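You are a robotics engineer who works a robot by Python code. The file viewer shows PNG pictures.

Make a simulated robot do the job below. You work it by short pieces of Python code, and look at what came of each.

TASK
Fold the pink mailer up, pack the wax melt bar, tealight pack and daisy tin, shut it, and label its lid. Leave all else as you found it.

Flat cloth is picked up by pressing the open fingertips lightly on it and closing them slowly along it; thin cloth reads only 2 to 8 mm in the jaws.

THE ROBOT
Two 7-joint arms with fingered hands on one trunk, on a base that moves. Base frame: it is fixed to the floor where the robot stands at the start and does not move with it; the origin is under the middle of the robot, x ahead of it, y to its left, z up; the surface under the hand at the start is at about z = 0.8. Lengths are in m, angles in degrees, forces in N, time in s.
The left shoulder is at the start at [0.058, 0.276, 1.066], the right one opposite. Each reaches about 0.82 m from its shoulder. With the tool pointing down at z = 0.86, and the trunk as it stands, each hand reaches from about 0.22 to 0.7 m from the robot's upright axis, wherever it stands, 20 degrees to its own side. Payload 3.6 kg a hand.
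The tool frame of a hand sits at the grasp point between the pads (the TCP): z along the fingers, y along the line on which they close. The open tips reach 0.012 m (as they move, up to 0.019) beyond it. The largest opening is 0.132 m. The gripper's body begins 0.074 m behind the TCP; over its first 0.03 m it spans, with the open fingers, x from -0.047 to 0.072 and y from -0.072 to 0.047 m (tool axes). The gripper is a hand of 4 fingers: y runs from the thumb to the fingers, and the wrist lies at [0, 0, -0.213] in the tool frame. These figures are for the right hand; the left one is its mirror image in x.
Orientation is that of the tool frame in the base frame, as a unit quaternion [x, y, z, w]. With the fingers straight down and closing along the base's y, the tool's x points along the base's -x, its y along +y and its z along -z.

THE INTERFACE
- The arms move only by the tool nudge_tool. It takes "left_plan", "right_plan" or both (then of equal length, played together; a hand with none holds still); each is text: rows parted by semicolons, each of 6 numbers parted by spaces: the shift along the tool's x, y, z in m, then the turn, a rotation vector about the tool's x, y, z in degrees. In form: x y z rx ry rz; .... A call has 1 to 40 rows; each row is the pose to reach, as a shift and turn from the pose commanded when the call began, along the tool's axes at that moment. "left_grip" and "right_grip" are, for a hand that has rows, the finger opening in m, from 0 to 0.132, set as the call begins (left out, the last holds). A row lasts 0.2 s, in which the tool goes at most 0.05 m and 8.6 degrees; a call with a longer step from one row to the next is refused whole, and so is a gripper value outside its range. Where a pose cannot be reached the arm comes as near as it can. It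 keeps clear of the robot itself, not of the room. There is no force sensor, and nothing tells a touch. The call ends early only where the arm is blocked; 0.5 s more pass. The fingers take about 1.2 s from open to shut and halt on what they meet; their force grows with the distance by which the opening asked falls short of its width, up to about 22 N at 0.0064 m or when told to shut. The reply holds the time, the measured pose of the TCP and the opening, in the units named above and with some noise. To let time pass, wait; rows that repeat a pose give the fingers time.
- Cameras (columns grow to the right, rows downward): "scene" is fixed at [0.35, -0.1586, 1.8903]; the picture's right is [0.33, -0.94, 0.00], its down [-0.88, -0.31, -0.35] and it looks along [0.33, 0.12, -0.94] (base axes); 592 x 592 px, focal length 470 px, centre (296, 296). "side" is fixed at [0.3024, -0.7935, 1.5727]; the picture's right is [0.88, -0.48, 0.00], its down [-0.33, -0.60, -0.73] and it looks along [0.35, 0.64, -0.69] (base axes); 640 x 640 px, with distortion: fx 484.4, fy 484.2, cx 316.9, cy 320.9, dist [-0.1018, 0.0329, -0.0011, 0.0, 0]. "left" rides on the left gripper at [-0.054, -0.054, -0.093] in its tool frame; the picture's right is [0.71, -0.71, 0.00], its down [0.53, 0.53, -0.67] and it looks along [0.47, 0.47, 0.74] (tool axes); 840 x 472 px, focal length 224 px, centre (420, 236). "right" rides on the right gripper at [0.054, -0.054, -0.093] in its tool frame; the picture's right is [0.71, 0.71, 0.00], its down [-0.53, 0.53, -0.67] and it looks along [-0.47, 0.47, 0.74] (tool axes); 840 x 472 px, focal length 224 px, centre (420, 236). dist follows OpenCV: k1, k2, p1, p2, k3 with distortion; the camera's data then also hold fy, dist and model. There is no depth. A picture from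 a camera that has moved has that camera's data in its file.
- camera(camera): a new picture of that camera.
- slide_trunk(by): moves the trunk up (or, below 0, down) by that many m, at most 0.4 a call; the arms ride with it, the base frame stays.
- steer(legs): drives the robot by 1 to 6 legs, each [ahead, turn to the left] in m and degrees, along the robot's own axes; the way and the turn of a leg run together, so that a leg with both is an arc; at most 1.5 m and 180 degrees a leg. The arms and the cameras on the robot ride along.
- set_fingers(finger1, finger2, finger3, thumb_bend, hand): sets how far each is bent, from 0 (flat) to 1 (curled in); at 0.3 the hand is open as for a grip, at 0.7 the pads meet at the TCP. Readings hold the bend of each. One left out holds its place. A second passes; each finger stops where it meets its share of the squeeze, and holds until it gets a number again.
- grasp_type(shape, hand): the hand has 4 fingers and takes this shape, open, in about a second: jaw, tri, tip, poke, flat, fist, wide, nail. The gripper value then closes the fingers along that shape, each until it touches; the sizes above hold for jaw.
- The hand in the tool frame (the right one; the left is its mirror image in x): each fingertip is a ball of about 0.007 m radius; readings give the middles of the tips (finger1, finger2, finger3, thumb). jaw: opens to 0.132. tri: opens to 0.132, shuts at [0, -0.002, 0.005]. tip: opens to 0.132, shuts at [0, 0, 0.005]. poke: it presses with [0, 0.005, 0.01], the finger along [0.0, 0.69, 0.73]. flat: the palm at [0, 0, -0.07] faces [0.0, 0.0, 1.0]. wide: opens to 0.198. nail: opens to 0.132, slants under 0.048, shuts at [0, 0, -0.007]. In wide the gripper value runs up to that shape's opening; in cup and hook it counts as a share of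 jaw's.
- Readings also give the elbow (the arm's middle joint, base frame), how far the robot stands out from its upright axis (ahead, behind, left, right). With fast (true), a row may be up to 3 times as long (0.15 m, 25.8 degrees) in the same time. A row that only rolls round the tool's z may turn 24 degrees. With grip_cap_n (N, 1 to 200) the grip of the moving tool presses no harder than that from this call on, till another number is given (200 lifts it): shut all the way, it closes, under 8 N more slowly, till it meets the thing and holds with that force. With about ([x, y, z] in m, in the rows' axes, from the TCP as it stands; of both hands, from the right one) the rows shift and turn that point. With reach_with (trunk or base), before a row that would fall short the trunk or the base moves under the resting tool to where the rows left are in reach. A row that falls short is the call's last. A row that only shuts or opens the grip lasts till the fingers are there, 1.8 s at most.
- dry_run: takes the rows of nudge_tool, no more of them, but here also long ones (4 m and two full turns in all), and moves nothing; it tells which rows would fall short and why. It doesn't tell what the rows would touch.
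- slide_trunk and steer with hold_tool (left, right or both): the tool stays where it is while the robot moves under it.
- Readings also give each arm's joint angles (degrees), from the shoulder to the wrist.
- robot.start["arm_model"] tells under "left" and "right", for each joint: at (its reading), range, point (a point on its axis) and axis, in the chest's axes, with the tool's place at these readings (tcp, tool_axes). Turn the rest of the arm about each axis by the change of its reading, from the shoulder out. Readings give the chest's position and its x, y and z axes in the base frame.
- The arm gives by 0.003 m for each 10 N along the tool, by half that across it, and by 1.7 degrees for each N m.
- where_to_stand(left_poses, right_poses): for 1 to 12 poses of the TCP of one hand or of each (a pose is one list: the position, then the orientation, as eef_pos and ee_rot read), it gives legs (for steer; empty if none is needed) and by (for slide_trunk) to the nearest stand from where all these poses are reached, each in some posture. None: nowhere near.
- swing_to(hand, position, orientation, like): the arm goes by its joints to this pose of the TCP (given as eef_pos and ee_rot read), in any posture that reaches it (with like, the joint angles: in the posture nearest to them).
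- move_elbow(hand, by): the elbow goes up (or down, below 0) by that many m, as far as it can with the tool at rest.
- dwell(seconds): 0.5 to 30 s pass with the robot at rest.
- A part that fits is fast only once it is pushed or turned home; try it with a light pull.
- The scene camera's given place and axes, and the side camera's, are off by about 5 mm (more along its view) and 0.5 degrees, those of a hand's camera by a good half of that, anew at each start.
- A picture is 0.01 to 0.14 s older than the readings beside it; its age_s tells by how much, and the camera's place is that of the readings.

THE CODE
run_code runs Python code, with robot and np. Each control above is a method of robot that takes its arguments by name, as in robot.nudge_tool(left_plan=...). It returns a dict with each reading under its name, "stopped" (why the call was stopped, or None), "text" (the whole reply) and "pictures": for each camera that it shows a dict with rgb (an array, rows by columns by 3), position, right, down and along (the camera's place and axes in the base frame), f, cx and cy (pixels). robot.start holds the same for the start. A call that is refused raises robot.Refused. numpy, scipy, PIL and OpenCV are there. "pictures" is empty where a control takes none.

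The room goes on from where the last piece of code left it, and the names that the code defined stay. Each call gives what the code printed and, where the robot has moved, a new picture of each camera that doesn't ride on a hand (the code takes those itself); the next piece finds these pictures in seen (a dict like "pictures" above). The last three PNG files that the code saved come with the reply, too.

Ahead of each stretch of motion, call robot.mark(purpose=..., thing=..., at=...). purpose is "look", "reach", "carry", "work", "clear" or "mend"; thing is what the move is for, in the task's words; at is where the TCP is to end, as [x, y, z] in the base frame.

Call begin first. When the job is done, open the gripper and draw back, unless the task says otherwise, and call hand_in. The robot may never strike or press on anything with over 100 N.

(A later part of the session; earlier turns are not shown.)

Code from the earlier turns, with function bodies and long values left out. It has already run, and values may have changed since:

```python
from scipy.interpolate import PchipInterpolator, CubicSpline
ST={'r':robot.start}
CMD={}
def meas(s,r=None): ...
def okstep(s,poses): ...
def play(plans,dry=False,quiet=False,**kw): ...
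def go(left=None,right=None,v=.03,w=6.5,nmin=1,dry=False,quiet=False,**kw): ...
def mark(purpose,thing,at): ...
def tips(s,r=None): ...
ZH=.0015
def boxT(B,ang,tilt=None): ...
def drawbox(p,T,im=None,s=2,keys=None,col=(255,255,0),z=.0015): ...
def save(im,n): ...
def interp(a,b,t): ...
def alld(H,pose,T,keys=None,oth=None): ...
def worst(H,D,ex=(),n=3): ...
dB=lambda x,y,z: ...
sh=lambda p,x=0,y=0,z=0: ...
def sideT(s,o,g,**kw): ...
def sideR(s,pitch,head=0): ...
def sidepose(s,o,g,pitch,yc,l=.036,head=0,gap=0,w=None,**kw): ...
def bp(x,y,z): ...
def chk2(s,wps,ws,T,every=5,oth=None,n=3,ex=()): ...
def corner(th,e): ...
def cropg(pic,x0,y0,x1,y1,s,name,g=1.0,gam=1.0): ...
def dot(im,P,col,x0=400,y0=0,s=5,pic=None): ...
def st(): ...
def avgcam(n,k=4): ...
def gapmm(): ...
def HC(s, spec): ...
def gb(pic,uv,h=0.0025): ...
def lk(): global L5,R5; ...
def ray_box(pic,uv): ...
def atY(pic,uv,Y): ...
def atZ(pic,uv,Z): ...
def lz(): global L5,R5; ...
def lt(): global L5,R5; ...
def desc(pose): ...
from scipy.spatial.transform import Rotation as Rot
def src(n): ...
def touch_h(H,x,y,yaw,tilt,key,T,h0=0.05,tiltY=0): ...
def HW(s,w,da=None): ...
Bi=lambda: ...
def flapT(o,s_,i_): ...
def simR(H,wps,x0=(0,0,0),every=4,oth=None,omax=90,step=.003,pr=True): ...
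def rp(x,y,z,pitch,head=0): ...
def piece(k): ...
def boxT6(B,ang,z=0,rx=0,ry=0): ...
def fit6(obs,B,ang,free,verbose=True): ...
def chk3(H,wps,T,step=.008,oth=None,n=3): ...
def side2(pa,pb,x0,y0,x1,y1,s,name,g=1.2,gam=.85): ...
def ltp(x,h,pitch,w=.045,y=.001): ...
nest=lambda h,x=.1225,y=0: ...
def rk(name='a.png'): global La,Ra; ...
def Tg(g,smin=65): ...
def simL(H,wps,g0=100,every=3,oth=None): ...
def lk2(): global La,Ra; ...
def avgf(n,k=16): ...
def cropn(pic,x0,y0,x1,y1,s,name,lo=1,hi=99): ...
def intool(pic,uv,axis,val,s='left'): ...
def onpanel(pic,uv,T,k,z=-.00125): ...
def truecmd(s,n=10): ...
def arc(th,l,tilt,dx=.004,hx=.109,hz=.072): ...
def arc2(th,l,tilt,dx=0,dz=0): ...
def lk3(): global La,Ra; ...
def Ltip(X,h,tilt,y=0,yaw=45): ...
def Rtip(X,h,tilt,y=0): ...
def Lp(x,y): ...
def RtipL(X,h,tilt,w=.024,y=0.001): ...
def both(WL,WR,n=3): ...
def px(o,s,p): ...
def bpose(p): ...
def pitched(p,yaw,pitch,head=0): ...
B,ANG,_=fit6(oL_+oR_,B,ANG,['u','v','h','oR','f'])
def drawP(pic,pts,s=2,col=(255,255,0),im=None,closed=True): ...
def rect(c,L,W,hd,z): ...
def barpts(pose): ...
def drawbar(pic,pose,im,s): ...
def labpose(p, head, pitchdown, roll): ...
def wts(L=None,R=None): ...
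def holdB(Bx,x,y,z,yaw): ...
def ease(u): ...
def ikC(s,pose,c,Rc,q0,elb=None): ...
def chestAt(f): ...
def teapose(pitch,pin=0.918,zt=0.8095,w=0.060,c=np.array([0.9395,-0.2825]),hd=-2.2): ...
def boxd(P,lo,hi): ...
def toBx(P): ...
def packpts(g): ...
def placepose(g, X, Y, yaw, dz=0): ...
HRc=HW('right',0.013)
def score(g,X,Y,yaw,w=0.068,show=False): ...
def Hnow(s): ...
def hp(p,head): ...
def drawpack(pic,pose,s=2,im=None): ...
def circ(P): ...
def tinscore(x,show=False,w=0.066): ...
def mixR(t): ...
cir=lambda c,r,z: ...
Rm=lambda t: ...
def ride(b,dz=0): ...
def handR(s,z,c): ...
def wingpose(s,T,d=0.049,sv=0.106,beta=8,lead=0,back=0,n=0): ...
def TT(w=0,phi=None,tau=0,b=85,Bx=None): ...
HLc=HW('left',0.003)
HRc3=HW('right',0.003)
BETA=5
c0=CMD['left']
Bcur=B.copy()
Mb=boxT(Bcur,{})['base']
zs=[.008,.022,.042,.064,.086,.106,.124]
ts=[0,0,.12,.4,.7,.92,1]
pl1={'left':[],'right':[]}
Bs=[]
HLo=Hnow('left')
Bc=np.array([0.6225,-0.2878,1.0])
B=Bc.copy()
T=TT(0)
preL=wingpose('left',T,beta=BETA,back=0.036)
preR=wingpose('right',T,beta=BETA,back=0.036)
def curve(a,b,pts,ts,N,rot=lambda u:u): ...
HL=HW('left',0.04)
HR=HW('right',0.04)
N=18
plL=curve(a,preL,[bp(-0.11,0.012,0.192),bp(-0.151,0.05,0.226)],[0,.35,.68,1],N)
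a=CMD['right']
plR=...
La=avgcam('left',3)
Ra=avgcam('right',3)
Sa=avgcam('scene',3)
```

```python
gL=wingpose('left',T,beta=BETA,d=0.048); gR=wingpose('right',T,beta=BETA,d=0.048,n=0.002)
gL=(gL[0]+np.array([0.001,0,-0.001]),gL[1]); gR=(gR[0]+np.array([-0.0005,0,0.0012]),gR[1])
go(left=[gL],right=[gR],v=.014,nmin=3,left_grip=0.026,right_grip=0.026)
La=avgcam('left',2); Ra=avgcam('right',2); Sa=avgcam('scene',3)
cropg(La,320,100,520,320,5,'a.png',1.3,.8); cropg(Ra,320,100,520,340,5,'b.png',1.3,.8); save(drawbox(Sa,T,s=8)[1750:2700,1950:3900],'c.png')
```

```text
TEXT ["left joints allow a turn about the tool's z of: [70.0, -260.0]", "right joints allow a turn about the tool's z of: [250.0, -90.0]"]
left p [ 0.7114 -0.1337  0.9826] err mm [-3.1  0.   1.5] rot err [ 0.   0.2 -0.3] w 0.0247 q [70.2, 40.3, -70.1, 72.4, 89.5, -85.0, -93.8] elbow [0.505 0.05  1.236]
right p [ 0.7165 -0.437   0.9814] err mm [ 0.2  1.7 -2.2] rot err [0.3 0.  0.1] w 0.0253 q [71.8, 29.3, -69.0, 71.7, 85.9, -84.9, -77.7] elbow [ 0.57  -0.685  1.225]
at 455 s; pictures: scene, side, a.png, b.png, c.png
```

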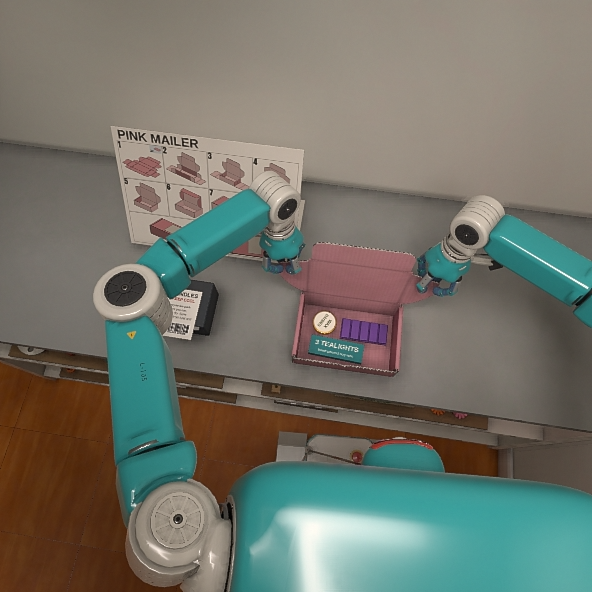

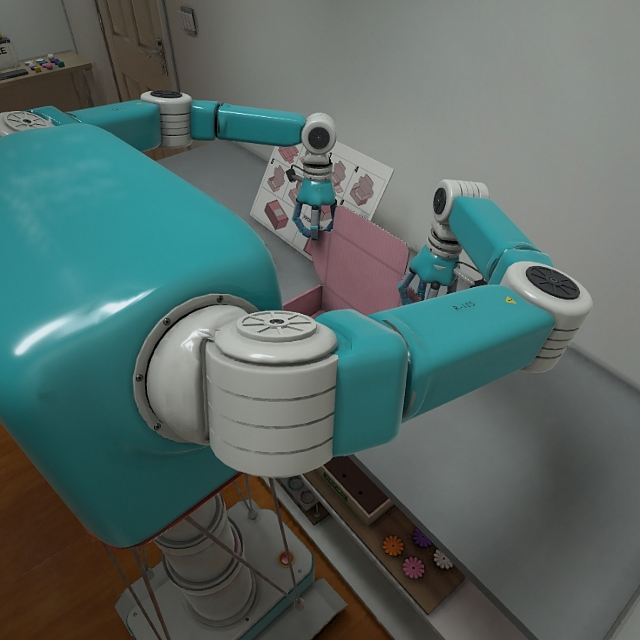

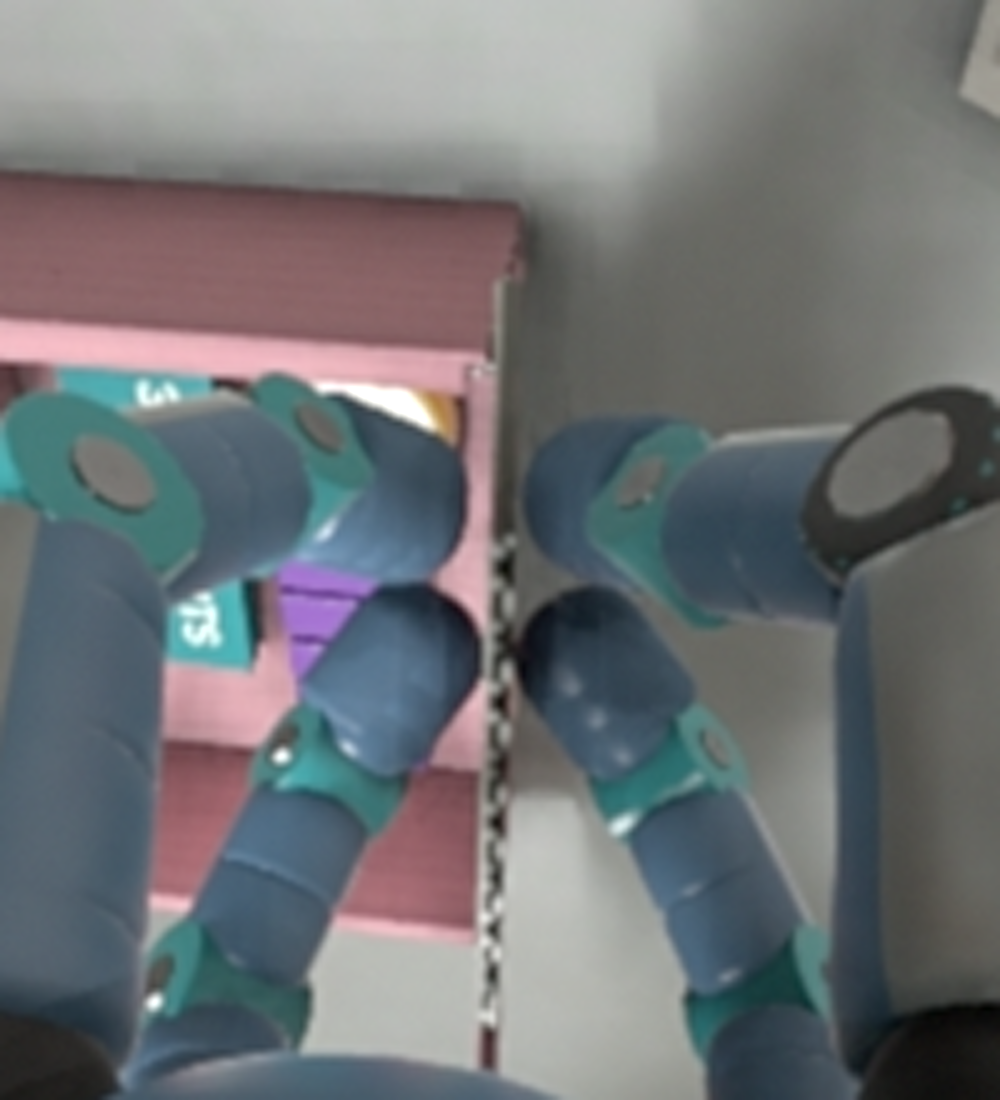

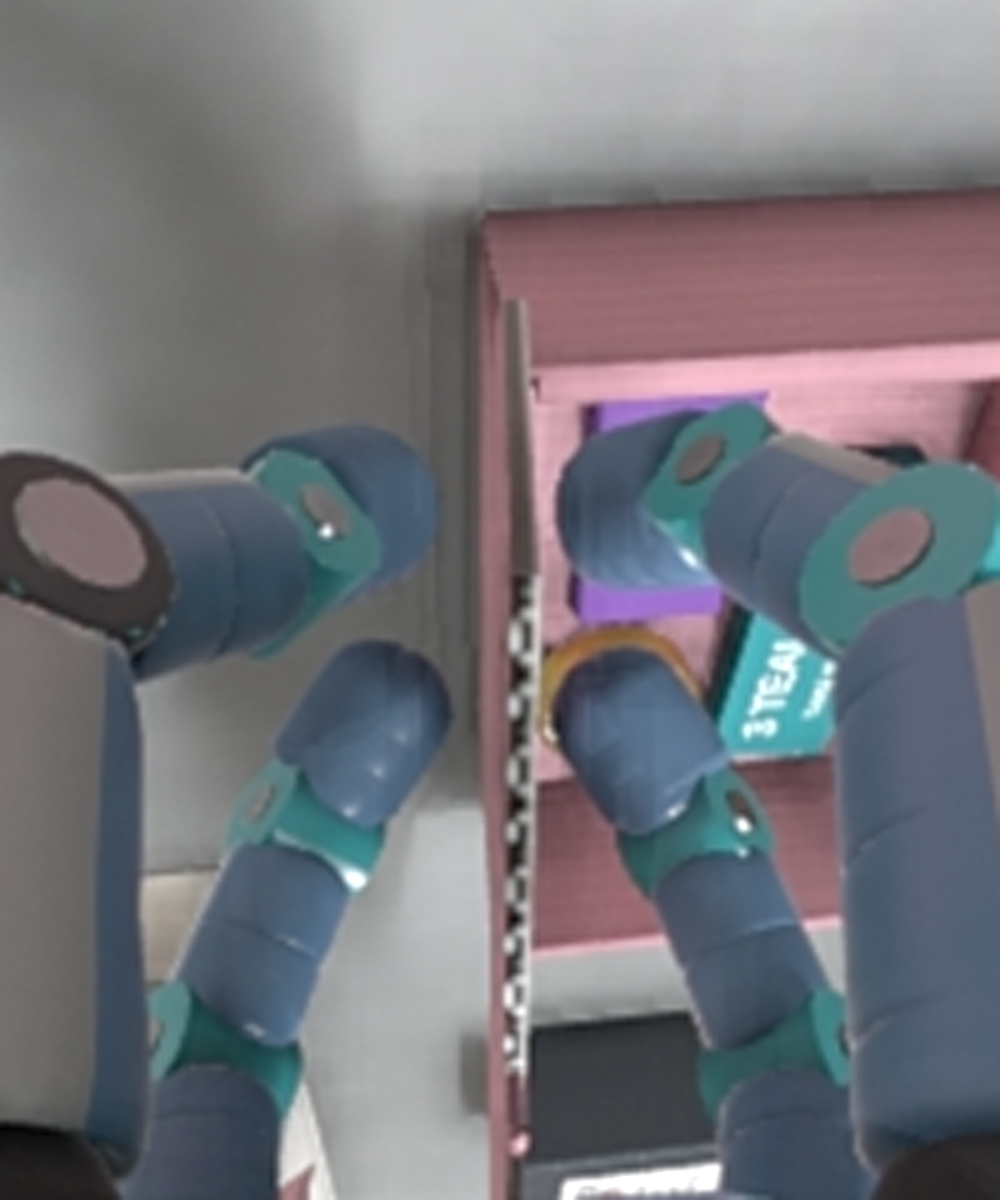

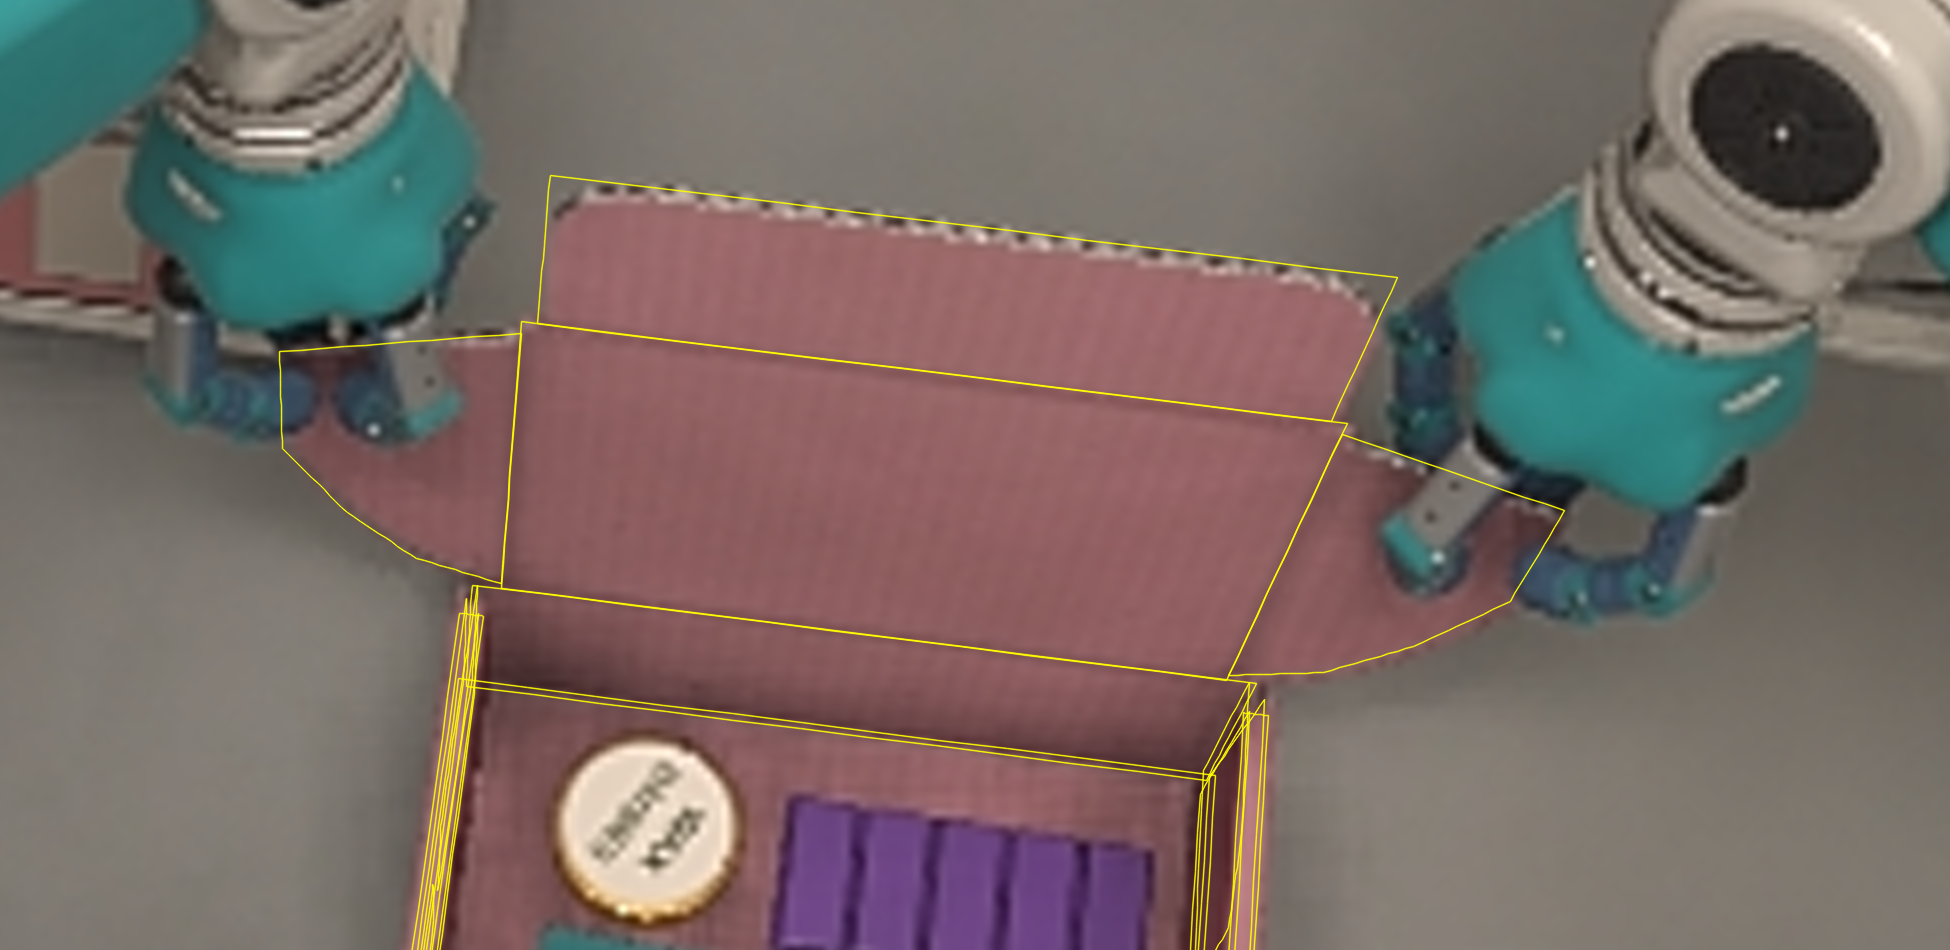

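```python
r=play({'left':[CMD['left']],'right':[CMD['right']]},left_grip=0.0,right_grip=0.0)
print(r['left_fingertips'],r['right_fingertips'])
for s,k in(('left','wL'),('right','wR')):
    M=np.linalg.inv(T[k]); P=tips(s)@M[:3,:3].T+M[:3,3]; P[:,0]=np.abs(P[:,0])-.104055; P[:,1]-=.144686; P[:,2]-=ZH; print(s,P.round(4))
La=avgcam('left',2); Ra=avgcam('right',2); Sa=avgcam('scene',3)
cropg(La,320,100,520,320,5,'a.png',1.3,.8); cropg(Ra,320,100,520,340,5,'b.png',1.3,.8); save(drawbox(Sa,T,s=8)[1750:2700,1950:3900],'c.png')
```

```text
TEXT ["left joints allow a turn about the tool's z of: [70.0, -260.0]", "right joints allow a turn about the tool's z of: [250.0, -90.0]"]
left p [ 0.7116 -0.1337  0.9827] err mm [-2.8 -0.   1.6] rot err [ 0.   0.2 -0.3] w 0.0109 q [70.3, 40.2, -70.0, 72.3, 89.5, -85.1, -93.8] elbow [0.505 0.05  1.236]
right p [ 0.7176 -0.4378  0.9817] err mm [ 1.3  0.9 -1.9] rot err [0.3 0.  0.1] w 0.0043 q [71.8, 29.4, -69.0, 71.8, 85.9, -84.9, -77.7] elbow [ 0.569 -0.687  1.221]
[[-0.0061, -0.0003, 0.0037], [-0.0001, 0.0088, 0.0001], [0.0086, 0.0003, 0.0001], [-0.0002, -0.0063, 0.0032]] [[0.0075, 0.0, 0.0044], [0.0007, 0.0089, 0.0034], [-0.0073, 0.0003, 0.0059], [0.0001, -0.0062, 0.0044]]
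left [[ 0.0526  0.1073  0.006 ]
 [ 0.0423  0.1118  0.0082]
 [ 0.0421  0.1117 -0.004 ]
 [ 0.0527  0.1077 -0.0025]]
right [[ 0.0525  0.1055  0.0064]
 [ 0.0415  0.1076  0.0079]
 [ 0.0417  0.105  -0.0039]
 [ 0.0516  0.1056 -0.0033]]
at 457 s; pictures: scene, side, a.png, b.png, c.png
```

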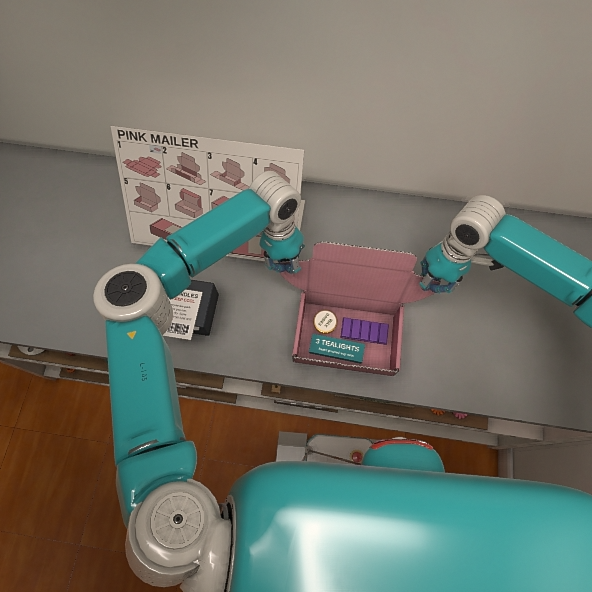

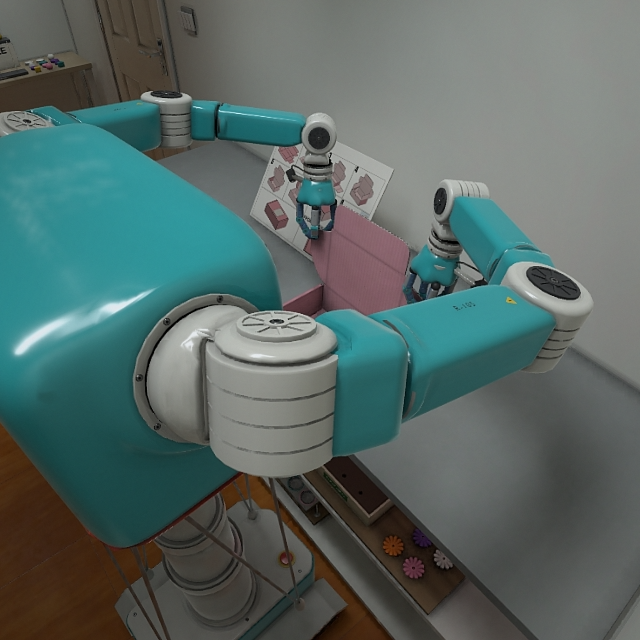

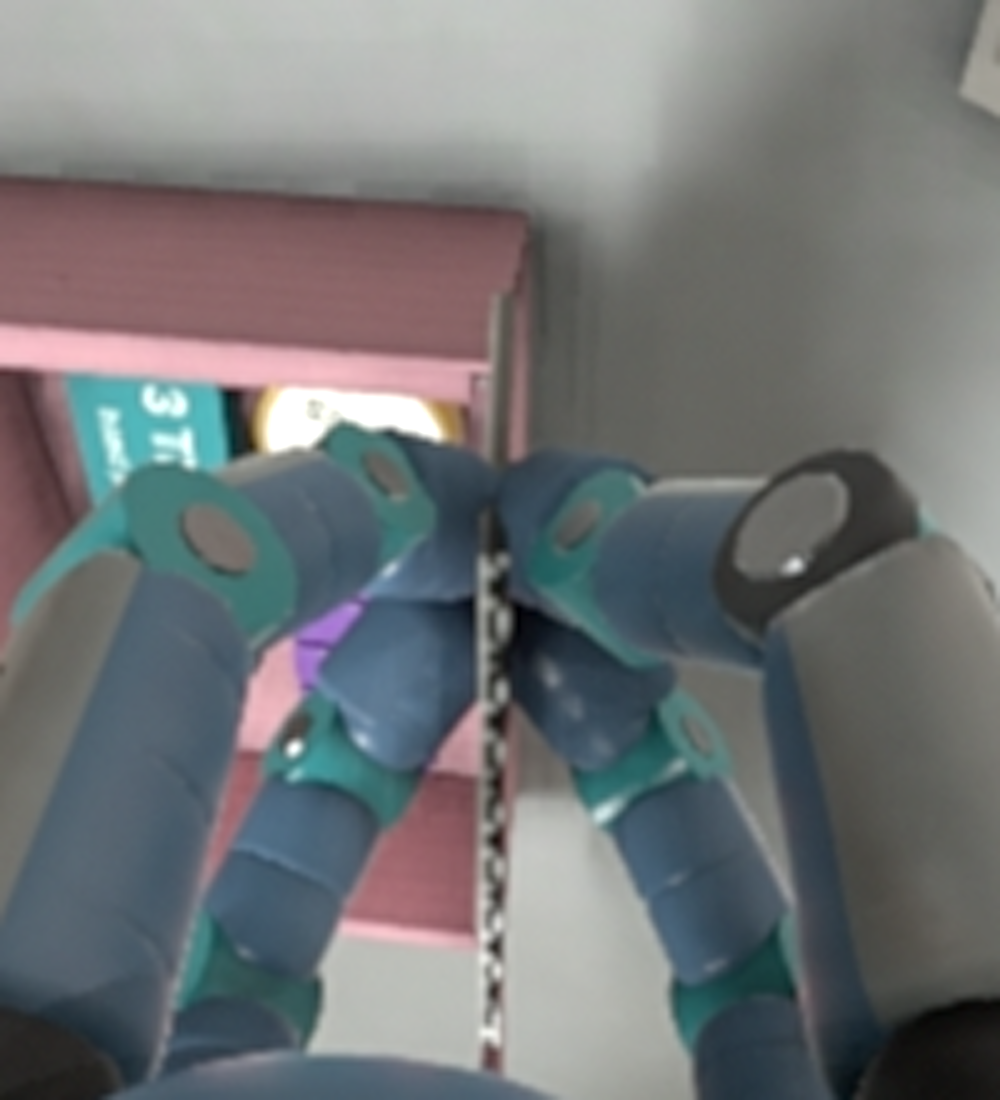

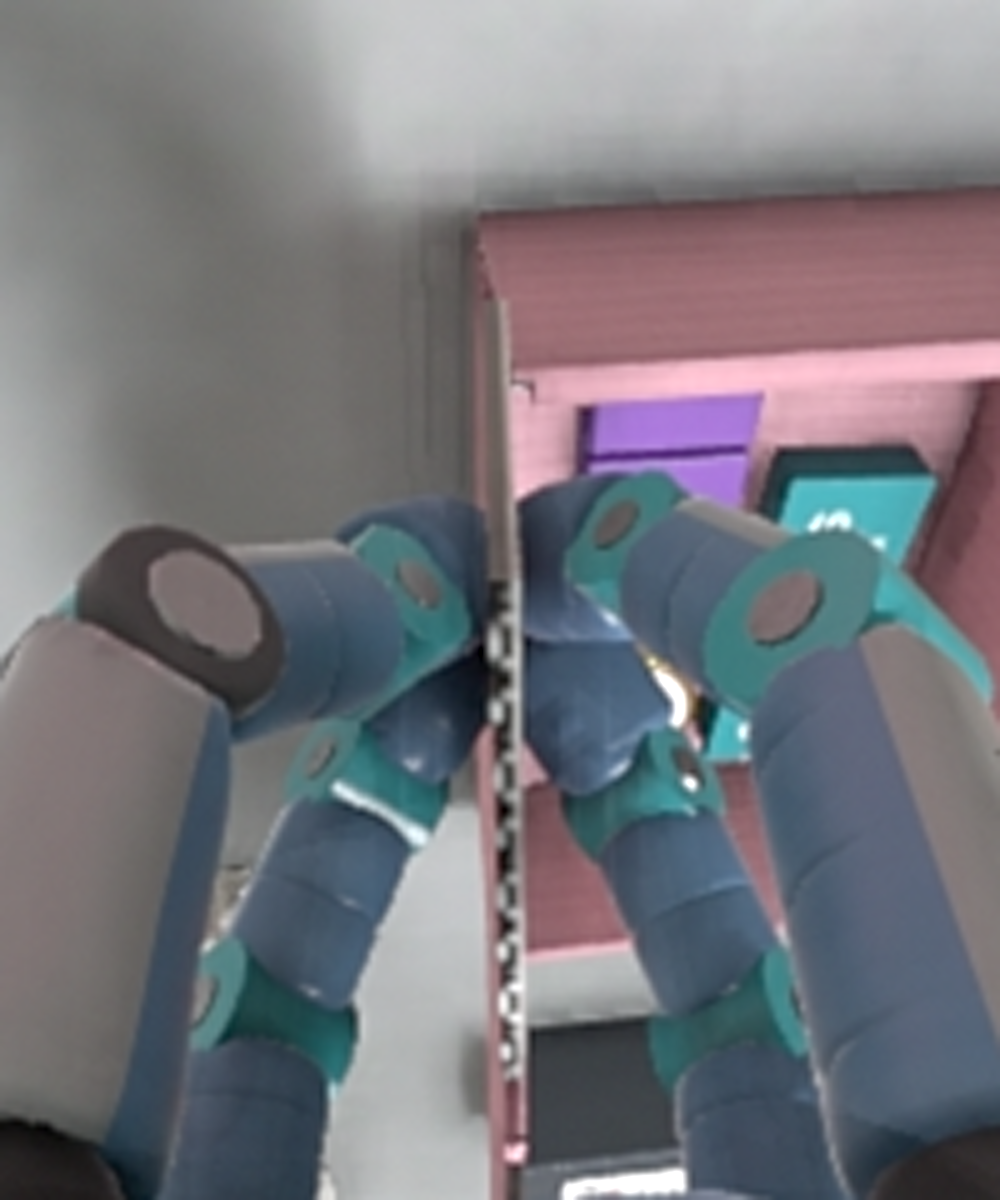

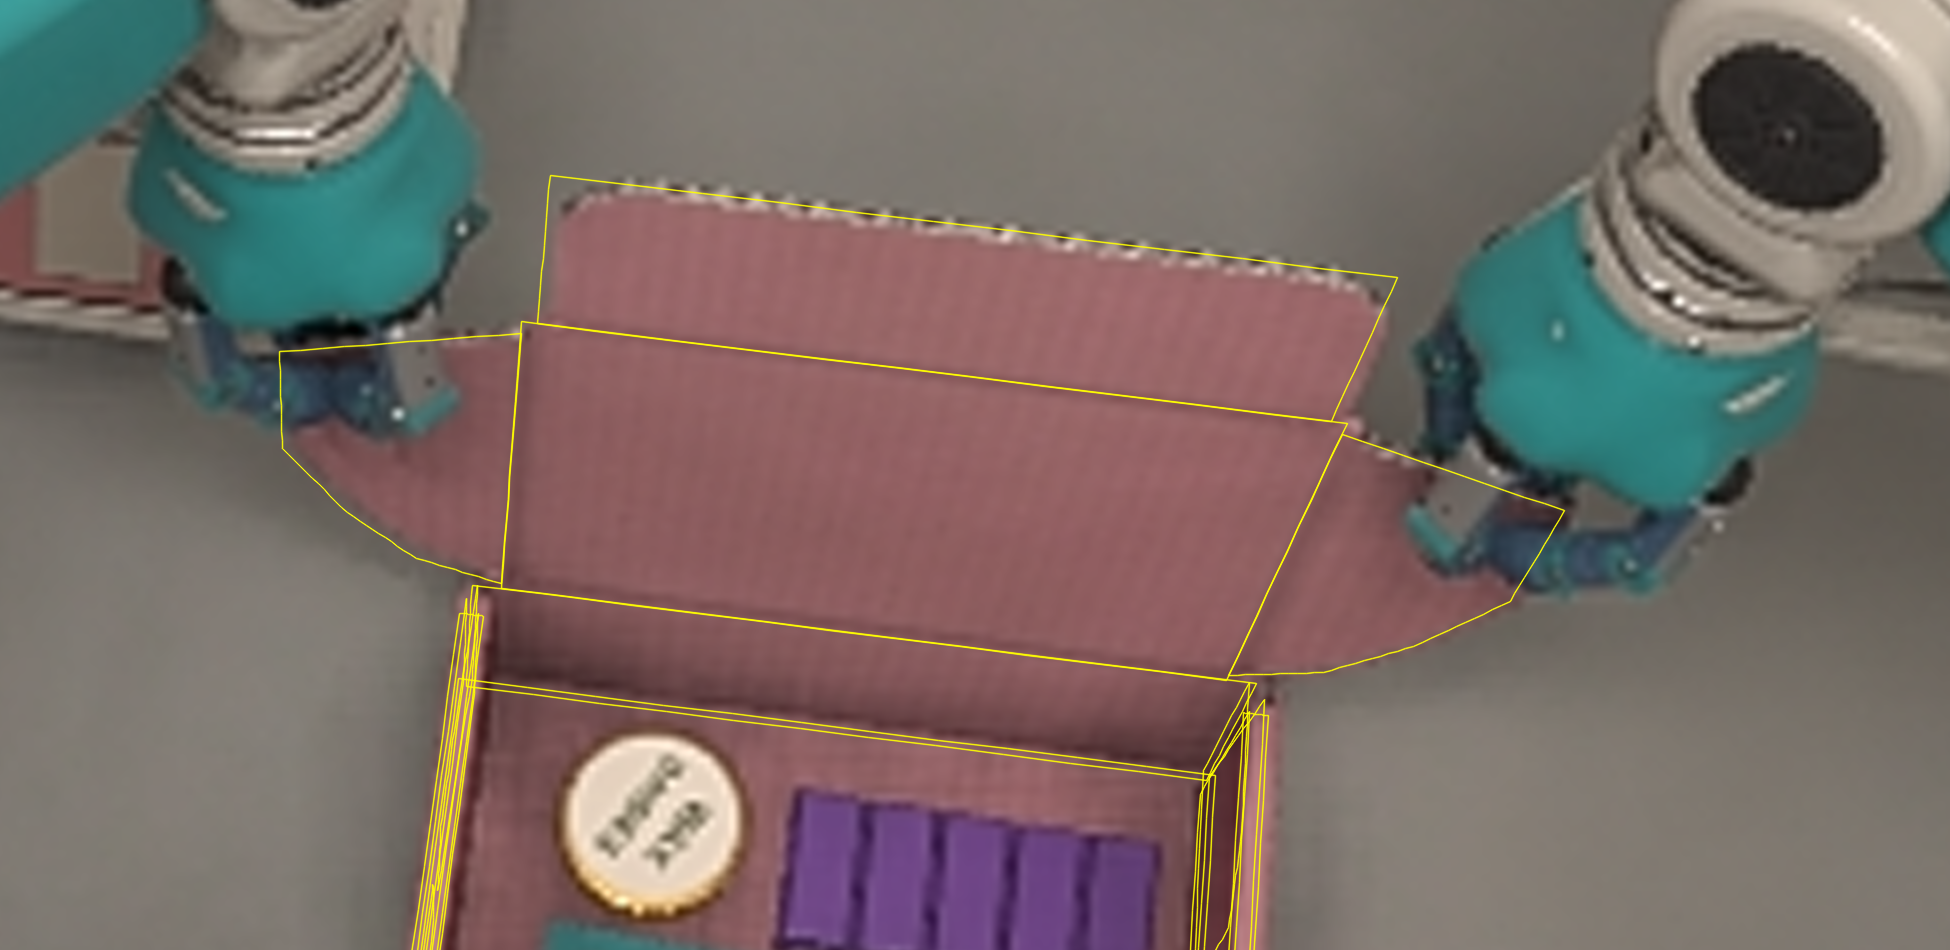

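```python
Bc=np.array([0.6232,-0.2902,1.3]); B=Bc.copy(); T0=TT(0)
KW={'left':'wL','right':'wR'}
REL={}
for s in KW:
    M=T0[KW[s]]; pm=meas(s); off=CMD[s][0]-pm[0]
    tc=tips(s).mean(0); L=(np.linalg.inv(M)@np.r_[tc,1])[:3]; print(s,'d,s,n',round(abs(L[0])-.104055,4),round(L[1]-.144686,4),round(L[2]-ZH,4),'off',(off*1e3).round(1))
    L[2]=ZH
    REL[s]=dict(L=L,R=M[:3,:3].T@CMD[s][1],tip=np.array(ST['r'][s+'_fingertips']).mean(0))
OFF={'left':np.array([0.0012,0,-0.0018]),'right':np.array([-0.0008,-0.0005,0.0015])}
def wp(s,T,lead=0,dz=0):
    M=T[KW[s]]; sg=1 if s=='right' else -1
    R=M[:3,:3]@Rot.from_euler('y',-sg*lead,degrees=True).as_matrix()@REL[s]['R']
    return ((M@np.r_[REL[s]['L'],1])[:3]-R@REL[s]['tip']+OFF[s]+np.array([0,0,dz]),R)
for s in KW: print(s,((wp(s,T0)[0]-CMD[s][0])*1e3).round(1))
N=15; pl={'left':[],'right':[]}
for i in range(1,N+1):
    e=ease(i/N); Tq=TT(94*e)
    for s in KW: pl[s].append(wp(s,Tq,lead=5*e,dz=-0.001*min(1,3*e)))
print([okstep(s,pl[s]) for s in KW])
print(worst(HLc,alld(HLc,pl['left'][-1],Tq,keys=['lid','tuck'])),worst(HRc3,alld(HRc3,pl['right'][-1],Tq,keys=['lid','tuck'])))
for s in KW:
    c=pl[s][-1][1]@np.array([1 if s=='right' else -1,-1,0])/np.sqrt(2); print(c.round(2))
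play(pl,dry=True)
```

```text
left d,s,n 0.0494 0.1096 0.0018 off [ 2.8  0.  -1.6]
right d,s,n 0.0449 0.1058 0.0032 off [-1.3 -0.9  1.9]
left [ 0.1  0.  -0.5]
right [ 3.7  0.5 -0.8]
[True, True]
[(7, 'palm', 'tuck'), (14, 'f2p', 'lid'), (174, 'f2tip', 'table')] [(5, 'palm', 'tuck'), (11, 'f2p', 'lid'), (175, 'f2tip', 'table')]
[-0.98 -0.17  0.03]
[-0.99  0.14  0.03]
dry: every row is in reach
left fingertips at the last pose, as now bent (base frame): [[0.686, -0.071, 0.984], [0.697, -0.069, 0.987], [0.692, -0.057, 0.988], [0.682, -0.062, 0.984]]
right fingertips at the last pose, as now bent (base frame): [[0.727, -0.256, 0.981], [0.739, -0.255, 0.982], [0.738, -0.266, 0.981], [0.728, -0.267, 0.983]]
at 457 s; pictures: scene, side
```

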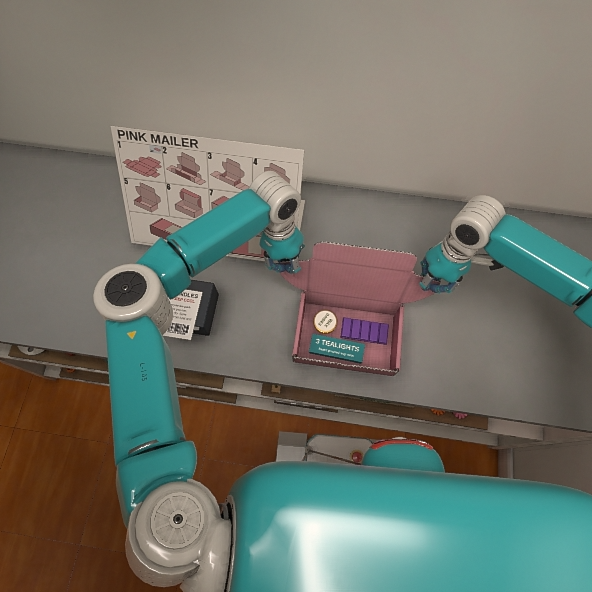

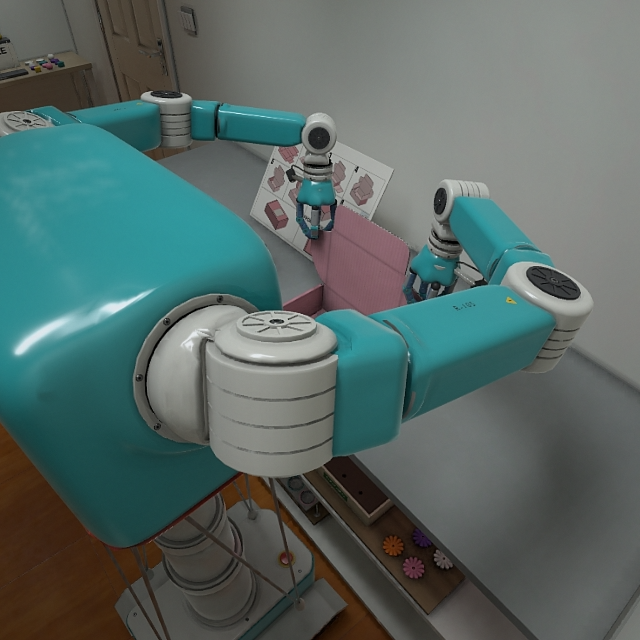

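```python
mark('work','pink mailer',pl['left'][-1][0])
play(pl)
T=TT(94)
La=avgcam('left',3); Ra=avgcam('right',3); Sa=avgcam('scene',3)
save(drawbox(La,T,s=3)[0:1100,500:2000],'a.png'); save(drawbox(Ra,T,s=3)[0:1100,500:2000],'b.png'); save(drawbox(Sa,T,s=8)[1750:3150,2100:3700],'c.png')
```

```text
TEXT ["left joints allow a turn about the tool's z of: [190.0, -160.0]", "right joints allow a turn about the tool's z of: [140.0, -210.0]"]
left p [ 0.6654 -0.1905  0.9886] err mm [-0.5 -1.7  2.8] rot err [-0.4  0.2 -0.2] w 0.0109 q [69.4, 38.5, -69.5, 90.2, 79.7, -88.0, 24.6] elbow [0.507 0.041 1.224]
right p [ 0.6747 -0.3911  0.9855] err mm [ 1.8 -0.  -2. ] rot err [ 0.3 -0.2  0.4] w 0.0043 q [71.7, 23.3, -67.9, 81.0, 75.7, -90.7, 35.6] elbow [ 0.568 -0.657  1.208]
at 460 s; pictures: scene, side, a.png, b.png, c.png
```

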